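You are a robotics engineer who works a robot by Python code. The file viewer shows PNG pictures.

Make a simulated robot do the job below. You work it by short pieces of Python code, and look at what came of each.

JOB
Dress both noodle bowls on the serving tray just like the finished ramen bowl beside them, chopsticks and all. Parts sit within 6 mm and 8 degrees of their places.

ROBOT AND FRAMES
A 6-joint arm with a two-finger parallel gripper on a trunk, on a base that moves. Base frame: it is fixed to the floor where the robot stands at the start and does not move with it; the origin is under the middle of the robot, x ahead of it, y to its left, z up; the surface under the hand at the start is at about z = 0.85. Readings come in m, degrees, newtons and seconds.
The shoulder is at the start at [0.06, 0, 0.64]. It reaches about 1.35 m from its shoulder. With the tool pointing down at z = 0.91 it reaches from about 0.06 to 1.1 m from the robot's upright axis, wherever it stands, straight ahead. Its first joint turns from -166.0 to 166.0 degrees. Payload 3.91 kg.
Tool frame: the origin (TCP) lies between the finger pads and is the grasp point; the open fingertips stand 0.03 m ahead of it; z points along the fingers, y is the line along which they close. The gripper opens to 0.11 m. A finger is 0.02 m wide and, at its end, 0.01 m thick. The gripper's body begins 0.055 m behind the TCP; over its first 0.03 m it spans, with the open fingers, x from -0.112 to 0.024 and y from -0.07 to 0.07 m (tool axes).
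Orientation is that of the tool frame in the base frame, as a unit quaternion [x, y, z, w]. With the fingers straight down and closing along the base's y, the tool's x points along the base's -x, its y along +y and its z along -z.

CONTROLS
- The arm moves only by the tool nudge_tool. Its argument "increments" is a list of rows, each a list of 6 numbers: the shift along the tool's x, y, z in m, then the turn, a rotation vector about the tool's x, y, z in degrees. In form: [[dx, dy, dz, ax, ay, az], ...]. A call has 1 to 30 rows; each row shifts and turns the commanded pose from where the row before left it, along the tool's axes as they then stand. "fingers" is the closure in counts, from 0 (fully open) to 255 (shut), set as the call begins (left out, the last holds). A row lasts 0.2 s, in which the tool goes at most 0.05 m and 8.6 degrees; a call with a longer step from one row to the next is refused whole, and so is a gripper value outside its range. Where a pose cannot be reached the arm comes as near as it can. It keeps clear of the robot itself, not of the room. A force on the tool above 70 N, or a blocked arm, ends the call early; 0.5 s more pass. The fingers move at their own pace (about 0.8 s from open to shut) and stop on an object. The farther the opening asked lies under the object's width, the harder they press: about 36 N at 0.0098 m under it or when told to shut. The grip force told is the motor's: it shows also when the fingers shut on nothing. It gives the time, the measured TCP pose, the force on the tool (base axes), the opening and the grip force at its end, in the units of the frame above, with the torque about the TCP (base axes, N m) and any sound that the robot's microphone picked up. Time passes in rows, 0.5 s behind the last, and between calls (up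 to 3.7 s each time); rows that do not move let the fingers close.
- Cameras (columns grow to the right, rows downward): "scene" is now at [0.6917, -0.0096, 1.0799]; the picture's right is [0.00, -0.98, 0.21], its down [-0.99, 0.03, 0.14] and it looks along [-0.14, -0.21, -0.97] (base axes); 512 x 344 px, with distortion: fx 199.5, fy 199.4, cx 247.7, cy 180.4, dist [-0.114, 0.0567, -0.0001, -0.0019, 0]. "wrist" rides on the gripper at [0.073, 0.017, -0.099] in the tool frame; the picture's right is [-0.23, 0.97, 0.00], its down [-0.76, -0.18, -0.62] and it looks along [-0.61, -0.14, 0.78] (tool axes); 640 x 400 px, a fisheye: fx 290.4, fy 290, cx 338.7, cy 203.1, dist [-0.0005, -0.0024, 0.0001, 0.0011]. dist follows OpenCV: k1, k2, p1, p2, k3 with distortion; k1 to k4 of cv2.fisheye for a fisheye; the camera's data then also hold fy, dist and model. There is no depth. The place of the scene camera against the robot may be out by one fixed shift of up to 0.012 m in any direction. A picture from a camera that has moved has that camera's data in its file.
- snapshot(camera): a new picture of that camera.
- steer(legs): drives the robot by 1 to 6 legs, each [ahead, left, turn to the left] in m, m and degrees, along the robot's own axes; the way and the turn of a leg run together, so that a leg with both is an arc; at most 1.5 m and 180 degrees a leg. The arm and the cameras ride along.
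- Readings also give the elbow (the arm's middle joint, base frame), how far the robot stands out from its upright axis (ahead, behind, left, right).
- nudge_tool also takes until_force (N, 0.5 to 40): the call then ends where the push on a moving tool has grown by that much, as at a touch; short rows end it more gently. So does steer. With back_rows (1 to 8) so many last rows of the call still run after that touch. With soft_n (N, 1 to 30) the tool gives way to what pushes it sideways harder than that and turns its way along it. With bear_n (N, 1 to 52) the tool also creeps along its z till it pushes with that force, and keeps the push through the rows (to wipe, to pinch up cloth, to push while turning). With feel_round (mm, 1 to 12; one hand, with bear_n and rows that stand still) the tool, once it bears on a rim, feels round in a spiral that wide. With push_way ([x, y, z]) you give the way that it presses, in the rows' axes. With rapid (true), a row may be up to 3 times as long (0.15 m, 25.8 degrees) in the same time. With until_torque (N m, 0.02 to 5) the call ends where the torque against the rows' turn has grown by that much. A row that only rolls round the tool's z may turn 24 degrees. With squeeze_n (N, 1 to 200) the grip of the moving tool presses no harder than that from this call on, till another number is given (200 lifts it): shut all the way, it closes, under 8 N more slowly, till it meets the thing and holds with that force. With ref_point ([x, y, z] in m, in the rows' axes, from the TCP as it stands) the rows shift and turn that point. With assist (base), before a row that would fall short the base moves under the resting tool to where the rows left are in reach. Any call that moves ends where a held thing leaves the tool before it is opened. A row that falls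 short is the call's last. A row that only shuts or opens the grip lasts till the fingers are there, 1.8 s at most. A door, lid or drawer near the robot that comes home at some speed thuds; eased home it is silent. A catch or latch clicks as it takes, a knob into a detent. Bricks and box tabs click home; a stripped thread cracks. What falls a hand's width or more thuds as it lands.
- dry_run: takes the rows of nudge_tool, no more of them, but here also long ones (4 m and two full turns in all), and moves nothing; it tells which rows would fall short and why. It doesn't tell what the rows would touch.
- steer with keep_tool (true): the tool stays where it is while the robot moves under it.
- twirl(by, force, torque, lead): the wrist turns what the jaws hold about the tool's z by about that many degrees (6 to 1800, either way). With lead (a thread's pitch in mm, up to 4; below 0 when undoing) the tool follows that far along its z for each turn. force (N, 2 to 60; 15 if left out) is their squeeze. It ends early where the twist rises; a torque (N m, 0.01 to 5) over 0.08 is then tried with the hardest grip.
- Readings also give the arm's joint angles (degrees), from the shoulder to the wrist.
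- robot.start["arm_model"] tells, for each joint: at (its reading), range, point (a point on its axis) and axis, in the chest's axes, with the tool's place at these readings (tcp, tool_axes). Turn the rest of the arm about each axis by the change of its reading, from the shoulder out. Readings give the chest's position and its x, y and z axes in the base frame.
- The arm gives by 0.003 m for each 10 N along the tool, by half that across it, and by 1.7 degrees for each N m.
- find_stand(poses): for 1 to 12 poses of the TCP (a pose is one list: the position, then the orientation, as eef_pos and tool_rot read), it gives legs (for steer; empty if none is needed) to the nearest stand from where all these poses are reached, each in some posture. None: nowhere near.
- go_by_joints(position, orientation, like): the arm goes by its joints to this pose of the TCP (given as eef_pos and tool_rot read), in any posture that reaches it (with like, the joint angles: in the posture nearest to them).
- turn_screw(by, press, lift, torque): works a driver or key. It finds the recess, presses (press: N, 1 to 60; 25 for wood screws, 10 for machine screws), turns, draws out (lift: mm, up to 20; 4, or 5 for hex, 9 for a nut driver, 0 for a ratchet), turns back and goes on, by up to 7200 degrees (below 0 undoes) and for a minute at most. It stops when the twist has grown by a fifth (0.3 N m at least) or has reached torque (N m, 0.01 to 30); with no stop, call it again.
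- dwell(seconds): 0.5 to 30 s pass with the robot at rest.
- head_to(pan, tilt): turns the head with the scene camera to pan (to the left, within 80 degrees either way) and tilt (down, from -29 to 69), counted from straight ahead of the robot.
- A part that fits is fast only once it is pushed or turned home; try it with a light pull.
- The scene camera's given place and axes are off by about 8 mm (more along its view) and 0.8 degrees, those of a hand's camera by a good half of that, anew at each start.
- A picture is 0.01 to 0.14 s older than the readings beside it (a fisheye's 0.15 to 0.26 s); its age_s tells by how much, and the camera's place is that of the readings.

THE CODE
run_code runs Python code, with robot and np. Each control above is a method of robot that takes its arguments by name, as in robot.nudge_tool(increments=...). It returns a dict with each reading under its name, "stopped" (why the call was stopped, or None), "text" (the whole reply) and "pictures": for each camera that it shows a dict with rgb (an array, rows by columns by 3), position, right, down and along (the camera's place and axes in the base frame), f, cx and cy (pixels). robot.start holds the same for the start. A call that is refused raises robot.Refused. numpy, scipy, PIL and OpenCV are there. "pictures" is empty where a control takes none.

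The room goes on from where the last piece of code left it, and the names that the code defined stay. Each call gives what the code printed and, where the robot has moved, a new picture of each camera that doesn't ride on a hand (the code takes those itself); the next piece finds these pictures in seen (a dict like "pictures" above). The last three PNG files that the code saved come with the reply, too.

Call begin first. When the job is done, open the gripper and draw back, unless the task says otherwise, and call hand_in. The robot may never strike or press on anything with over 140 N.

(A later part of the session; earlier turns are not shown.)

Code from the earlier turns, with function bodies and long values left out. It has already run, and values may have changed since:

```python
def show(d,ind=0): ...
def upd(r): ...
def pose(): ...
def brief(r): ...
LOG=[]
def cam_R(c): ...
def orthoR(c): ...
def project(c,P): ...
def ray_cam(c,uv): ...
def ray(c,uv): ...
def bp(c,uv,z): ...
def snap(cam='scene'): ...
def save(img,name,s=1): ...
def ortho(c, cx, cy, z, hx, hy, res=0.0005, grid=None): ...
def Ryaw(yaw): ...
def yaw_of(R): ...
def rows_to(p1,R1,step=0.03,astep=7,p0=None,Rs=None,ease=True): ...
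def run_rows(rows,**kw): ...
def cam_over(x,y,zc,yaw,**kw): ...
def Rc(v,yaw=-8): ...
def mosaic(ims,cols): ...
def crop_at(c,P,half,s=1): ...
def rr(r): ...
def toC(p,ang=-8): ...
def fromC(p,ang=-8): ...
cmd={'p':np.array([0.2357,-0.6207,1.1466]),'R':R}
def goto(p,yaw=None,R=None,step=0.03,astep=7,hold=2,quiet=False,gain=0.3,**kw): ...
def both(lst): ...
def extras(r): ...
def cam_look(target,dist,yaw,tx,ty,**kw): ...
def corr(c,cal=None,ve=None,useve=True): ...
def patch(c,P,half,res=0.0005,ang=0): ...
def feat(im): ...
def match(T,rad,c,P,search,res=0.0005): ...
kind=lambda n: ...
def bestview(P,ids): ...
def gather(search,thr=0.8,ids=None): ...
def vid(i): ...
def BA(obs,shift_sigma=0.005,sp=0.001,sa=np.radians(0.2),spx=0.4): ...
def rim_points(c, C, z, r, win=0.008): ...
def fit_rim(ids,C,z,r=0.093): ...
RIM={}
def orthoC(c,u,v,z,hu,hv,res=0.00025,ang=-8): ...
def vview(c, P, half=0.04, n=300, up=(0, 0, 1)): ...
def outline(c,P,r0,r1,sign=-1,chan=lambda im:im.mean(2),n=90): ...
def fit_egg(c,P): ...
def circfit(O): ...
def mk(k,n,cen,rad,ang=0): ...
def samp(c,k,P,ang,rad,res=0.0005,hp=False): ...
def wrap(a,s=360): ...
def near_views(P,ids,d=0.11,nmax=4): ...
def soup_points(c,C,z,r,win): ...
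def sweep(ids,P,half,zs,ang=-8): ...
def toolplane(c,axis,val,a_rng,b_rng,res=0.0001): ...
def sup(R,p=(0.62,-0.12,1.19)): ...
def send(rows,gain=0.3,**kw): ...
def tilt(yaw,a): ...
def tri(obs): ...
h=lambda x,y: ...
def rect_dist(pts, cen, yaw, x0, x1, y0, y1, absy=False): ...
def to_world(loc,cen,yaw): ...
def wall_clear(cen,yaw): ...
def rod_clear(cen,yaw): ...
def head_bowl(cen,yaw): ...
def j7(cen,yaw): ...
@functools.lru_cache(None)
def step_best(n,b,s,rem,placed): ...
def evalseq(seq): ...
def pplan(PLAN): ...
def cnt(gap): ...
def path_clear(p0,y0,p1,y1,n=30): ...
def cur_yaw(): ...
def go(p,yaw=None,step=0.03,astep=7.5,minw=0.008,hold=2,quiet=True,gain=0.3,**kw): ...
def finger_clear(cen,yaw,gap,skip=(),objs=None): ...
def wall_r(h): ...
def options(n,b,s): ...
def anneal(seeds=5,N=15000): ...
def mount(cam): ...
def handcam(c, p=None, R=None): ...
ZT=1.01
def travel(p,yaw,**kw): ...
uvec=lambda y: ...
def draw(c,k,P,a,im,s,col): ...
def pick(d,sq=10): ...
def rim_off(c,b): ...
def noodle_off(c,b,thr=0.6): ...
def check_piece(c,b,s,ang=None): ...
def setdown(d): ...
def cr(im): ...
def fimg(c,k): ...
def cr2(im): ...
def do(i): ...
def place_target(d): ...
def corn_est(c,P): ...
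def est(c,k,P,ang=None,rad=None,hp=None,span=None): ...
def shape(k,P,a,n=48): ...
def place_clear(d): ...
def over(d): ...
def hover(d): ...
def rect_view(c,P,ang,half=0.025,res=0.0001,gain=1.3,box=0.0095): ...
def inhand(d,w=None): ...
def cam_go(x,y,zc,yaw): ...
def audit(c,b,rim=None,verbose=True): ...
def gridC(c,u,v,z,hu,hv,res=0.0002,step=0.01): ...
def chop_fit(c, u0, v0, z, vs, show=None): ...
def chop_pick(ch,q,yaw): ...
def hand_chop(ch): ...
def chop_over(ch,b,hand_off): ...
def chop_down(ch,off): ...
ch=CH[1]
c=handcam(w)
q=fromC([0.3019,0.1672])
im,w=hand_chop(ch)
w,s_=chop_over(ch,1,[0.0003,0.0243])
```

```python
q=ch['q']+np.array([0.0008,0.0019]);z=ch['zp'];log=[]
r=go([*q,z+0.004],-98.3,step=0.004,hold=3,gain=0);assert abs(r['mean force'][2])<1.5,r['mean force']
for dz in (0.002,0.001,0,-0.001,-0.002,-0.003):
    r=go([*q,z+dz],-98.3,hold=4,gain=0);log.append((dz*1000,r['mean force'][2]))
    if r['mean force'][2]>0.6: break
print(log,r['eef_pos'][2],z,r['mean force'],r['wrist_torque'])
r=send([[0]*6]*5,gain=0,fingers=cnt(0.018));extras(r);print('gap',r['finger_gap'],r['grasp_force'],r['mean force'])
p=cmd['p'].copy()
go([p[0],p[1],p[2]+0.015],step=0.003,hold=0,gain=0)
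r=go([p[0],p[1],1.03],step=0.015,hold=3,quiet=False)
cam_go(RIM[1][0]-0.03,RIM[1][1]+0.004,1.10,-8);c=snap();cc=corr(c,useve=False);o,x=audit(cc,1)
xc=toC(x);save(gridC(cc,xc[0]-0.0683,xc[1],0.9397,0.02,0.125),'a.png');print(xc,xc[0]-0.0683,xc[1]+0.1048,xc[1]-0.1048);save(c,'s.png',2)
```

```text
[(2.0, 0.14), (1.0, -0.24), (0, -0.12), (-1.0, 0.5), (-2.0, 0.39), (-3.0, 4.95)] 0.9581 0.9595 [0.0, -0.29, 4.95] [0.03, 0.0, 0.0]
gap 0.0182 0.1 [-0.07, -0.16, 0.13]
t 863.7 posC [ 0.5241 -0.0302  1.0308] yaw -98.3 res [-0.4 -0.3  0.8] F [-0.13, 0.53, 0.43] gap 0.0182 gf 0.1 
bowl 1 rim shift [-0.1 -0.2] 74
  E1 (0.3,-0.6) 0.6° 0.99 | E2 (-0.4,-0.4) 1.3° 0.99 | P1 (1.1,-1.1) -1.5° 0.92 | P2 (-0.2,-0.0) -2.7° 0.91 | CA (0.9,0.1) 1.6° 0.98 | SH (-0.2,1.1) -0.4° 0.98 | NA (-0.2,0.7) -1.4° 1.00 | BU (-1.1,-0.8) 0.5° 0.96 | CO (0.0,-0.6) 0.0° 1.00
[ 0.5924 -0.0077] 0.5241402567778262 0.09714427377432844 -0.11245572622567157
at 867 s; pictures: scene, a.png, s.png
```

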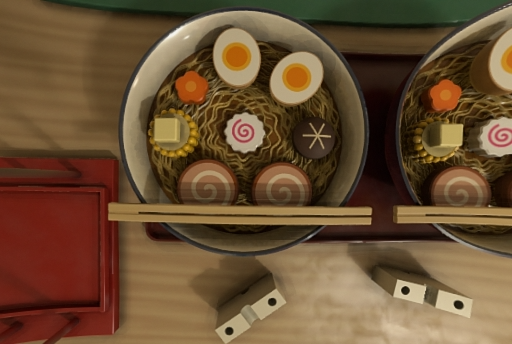

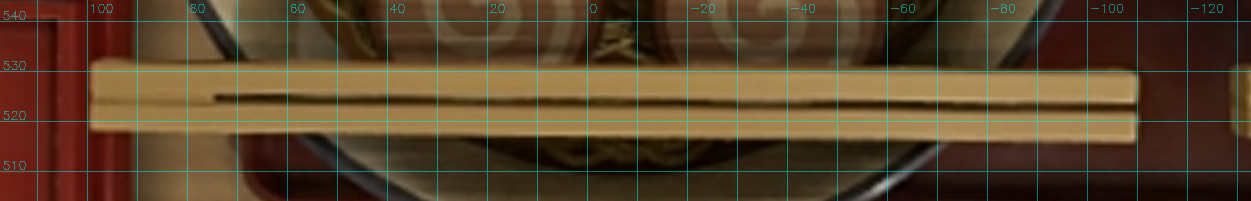

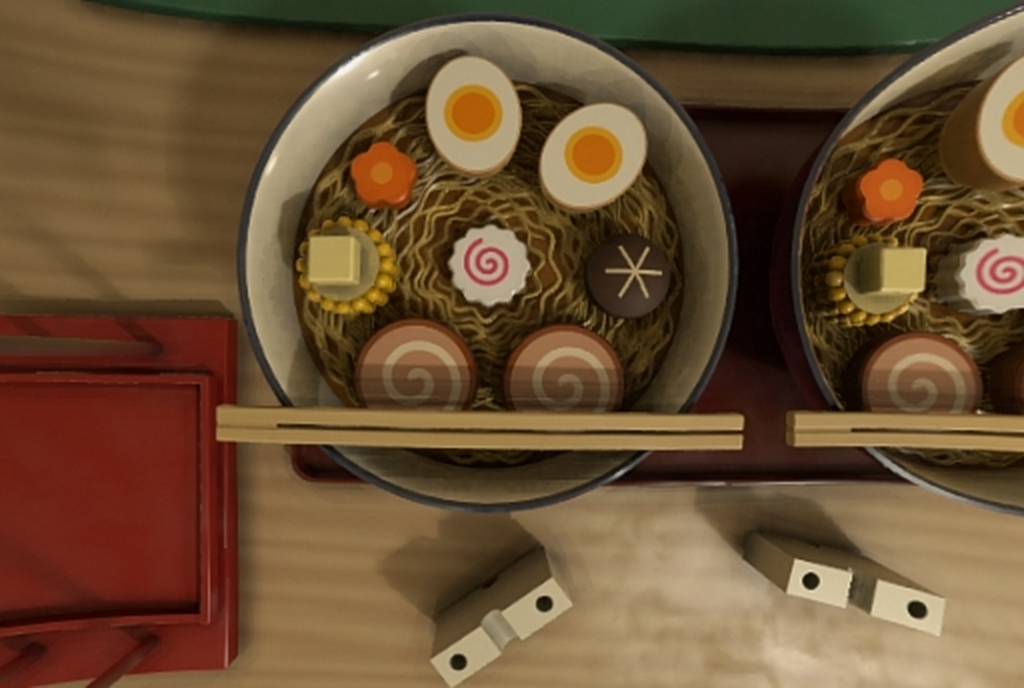

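```python
cam_go(0.55,-0.2,1.2,-8);r=send([[0]*6]*5,fingers=0,squeeze_n=200)
upd(robot.dwell(seconds=5))
c=snap();cc=corr(c,useve=False);xs={}
for b in (1,2): o,xs[b]=audit(cc,b)
cam_go(0.45,-0.45,1.28,-8);ov=snap();save(ov,'s.png',2.5)
tiles=[]
for b in ('m',2,1):
    zc=RIM[b][2]+0.18;cam_go(RIM[b][0],RIM[b][1],zc,-8);k=corr(snap(),useve=False);o,x=audit(k,b)
    tiles.append(orthoC(k,*toC(x),RIM[b][2]-0.005,0.118,0.118,0.00045))
save(mosaic(tiles[::-1],3),'a.png')
r=go([0.5972,0.0135,1.2622],0,hold=4,quiet=False);k=snap()
save(mosaic([LOG[0]['rgb'],k['rgb']],2),'b.png',1.5)
```

```text
bowl 1 rim shift [ 0.3 -0.1] 68
  E1 (0.4,-0.7) 1.7° 0.99 | E2 (-0.5,-0.4) 1.1° 0.99 | P1 (1.1,-1.1) -3.7° 0.89 | P2 (-0.1,-0.0) -7.8° 0.86 | CA (1.0,0.4) 21.0° 0.99 | SH (-0.1,0.9) -0.4° 0.97 | NA (-0.2,0.7) -0.4° 0.95 | BU (-0.9,-0.7) 0.9° 0.95 | CO (0.1,-0.5) 0.0° 0.97
bowl 2 rim shift [ 0.3 -0.1] 75
  E1 (-0.1,0.2) -1.6° 0.99 | E2 (-0.6,-0.2) 0.7° 0.99 | P1 (-0.3,0.9) -5.6° 0.83 | P2 (0.6,-0.4) -8.0° 0.85 | CA (0.6,0.6) 2.4° 0.97 | SH (-1.0,1.3) -0.3° 0.95 | NA (0.8,0.7) 1.1° 0.95 | BU (0.4,0.5) 1.0° 0.94 | CO (-0.1,0.9) 0.0° 1.00
bowl m rim shift [-0.2 -0.2] 78
  E1 (0.2,0.1) 0.1° 0.99 | E2 (-0.0,0.4) 0.3° 0.99 | P1 (0.0,0.3) -1.6° 0.94 | P2 (-0.0,0.5) -1.2° 0.93 | CA (0.4,0.4) -2.0° 0.99 | SH (0.2,0.5) -0.2° 0.97 | NA (0.3,0.4) 0.3° 1.00 | BU (-0.5,-0.4) 0.3° 0.96 | CO (0.1,0.2) 0.0° 1.00
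bowl 2 rim shift [ 0.1 -0. ] 77
  E1 (-0.2,0.0) -1.3° 0.99 | E2 (-0.6,-0.2) 0.8° 0.99 | P1 (-0.3,0.7) -2.0° 0.95 | P2 (0.3,-0.4) -0.6° 0.95 | CA (-0.1,0.6) -1.8° 0.99 | SH (-0.8,1.2) 0.2° 0.98 | NA (0.8,0.6) 2.0° 1.00 | BU (0.4,-0.3) 0.5° 0.96 | CO (-0.1,0.6) 0.0° 1.00
bowl 1 rim shift [ 0.  -0.1] 75
  E1 (0.3,-0.6) 0.7° 0.99 | E2 (-0.4,-0.4) 1.0° 0.99 | P1 (0.9,-1.1) -0.8° 0.97 | P2 (-0.4,0.1) -3.3° 0.95 | CA (0.9,0.1) -0.8° 0.98 | SH (-0.2,1.0) -0.4° 0.98 | NA (-0.3,0.7) -1.4° 1.00 | BU (-0.8,-0.7) 0.1° 0.97 | CO (0.0,-0.5) 0.0° 1.00
t 894.4 posC [0.5886 0.0962 1.2641] yaw 0.1 res [-0.9 -0.2  1.9] F [0.09, 0.33, 0.32] gap 0.1097 gf 0.1
at 894 s; pictures: scene, s.png, a.png, b.png
```

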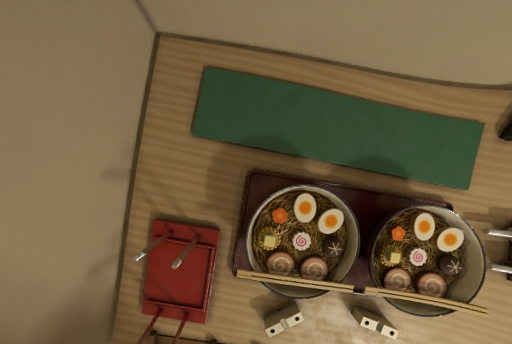

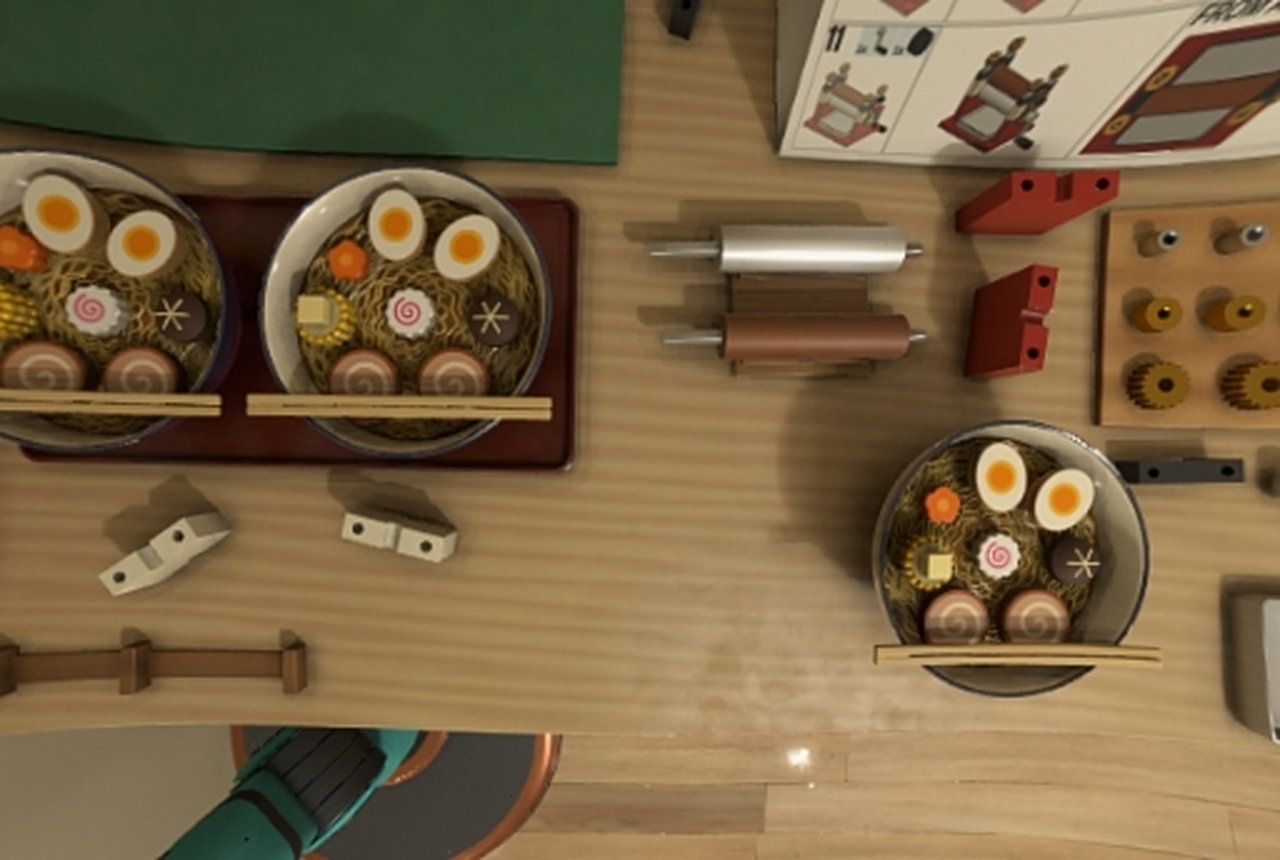

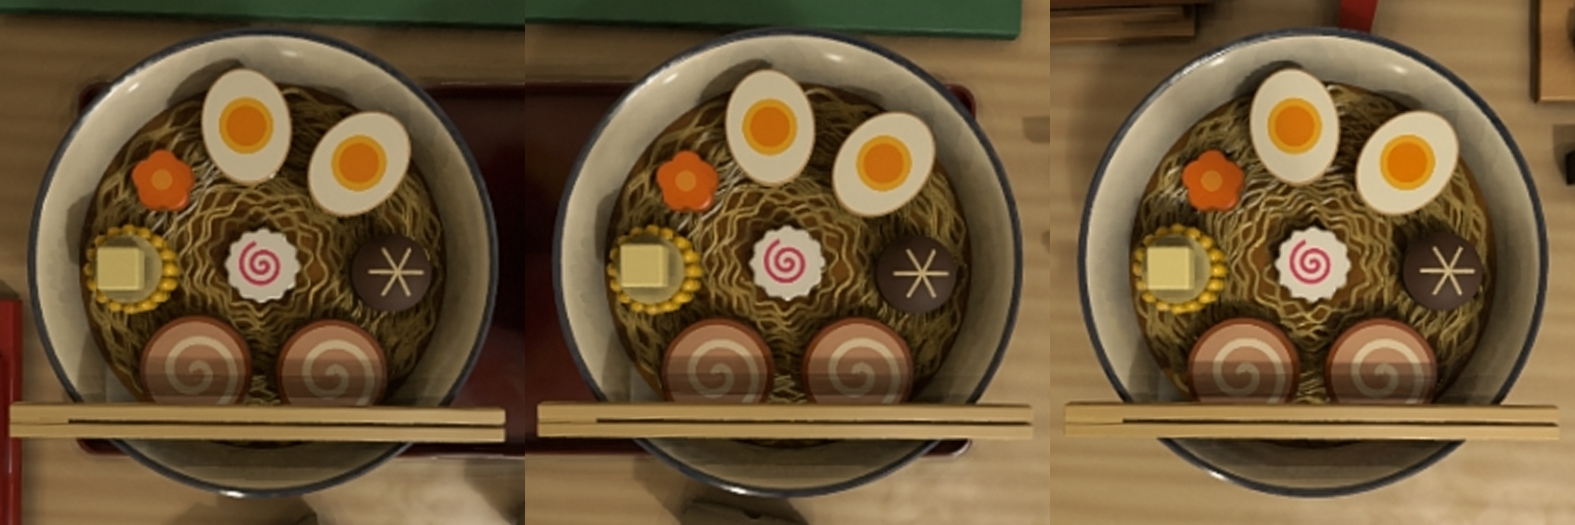

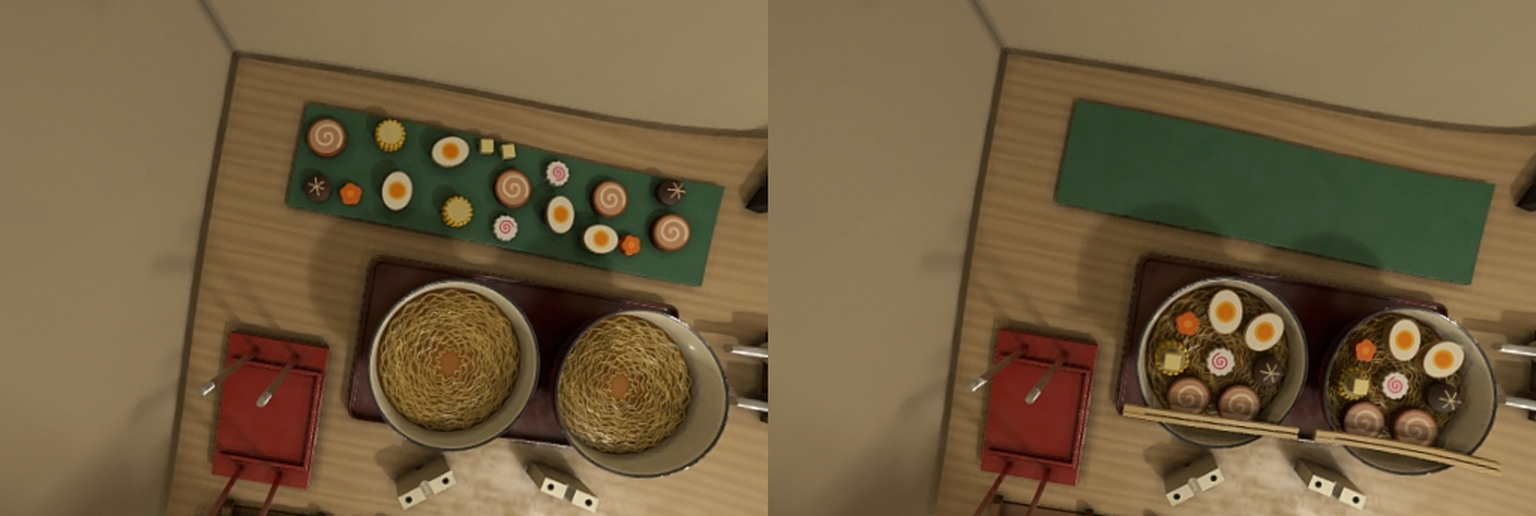

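Request:
hand_in()

```text
Handed in.
```

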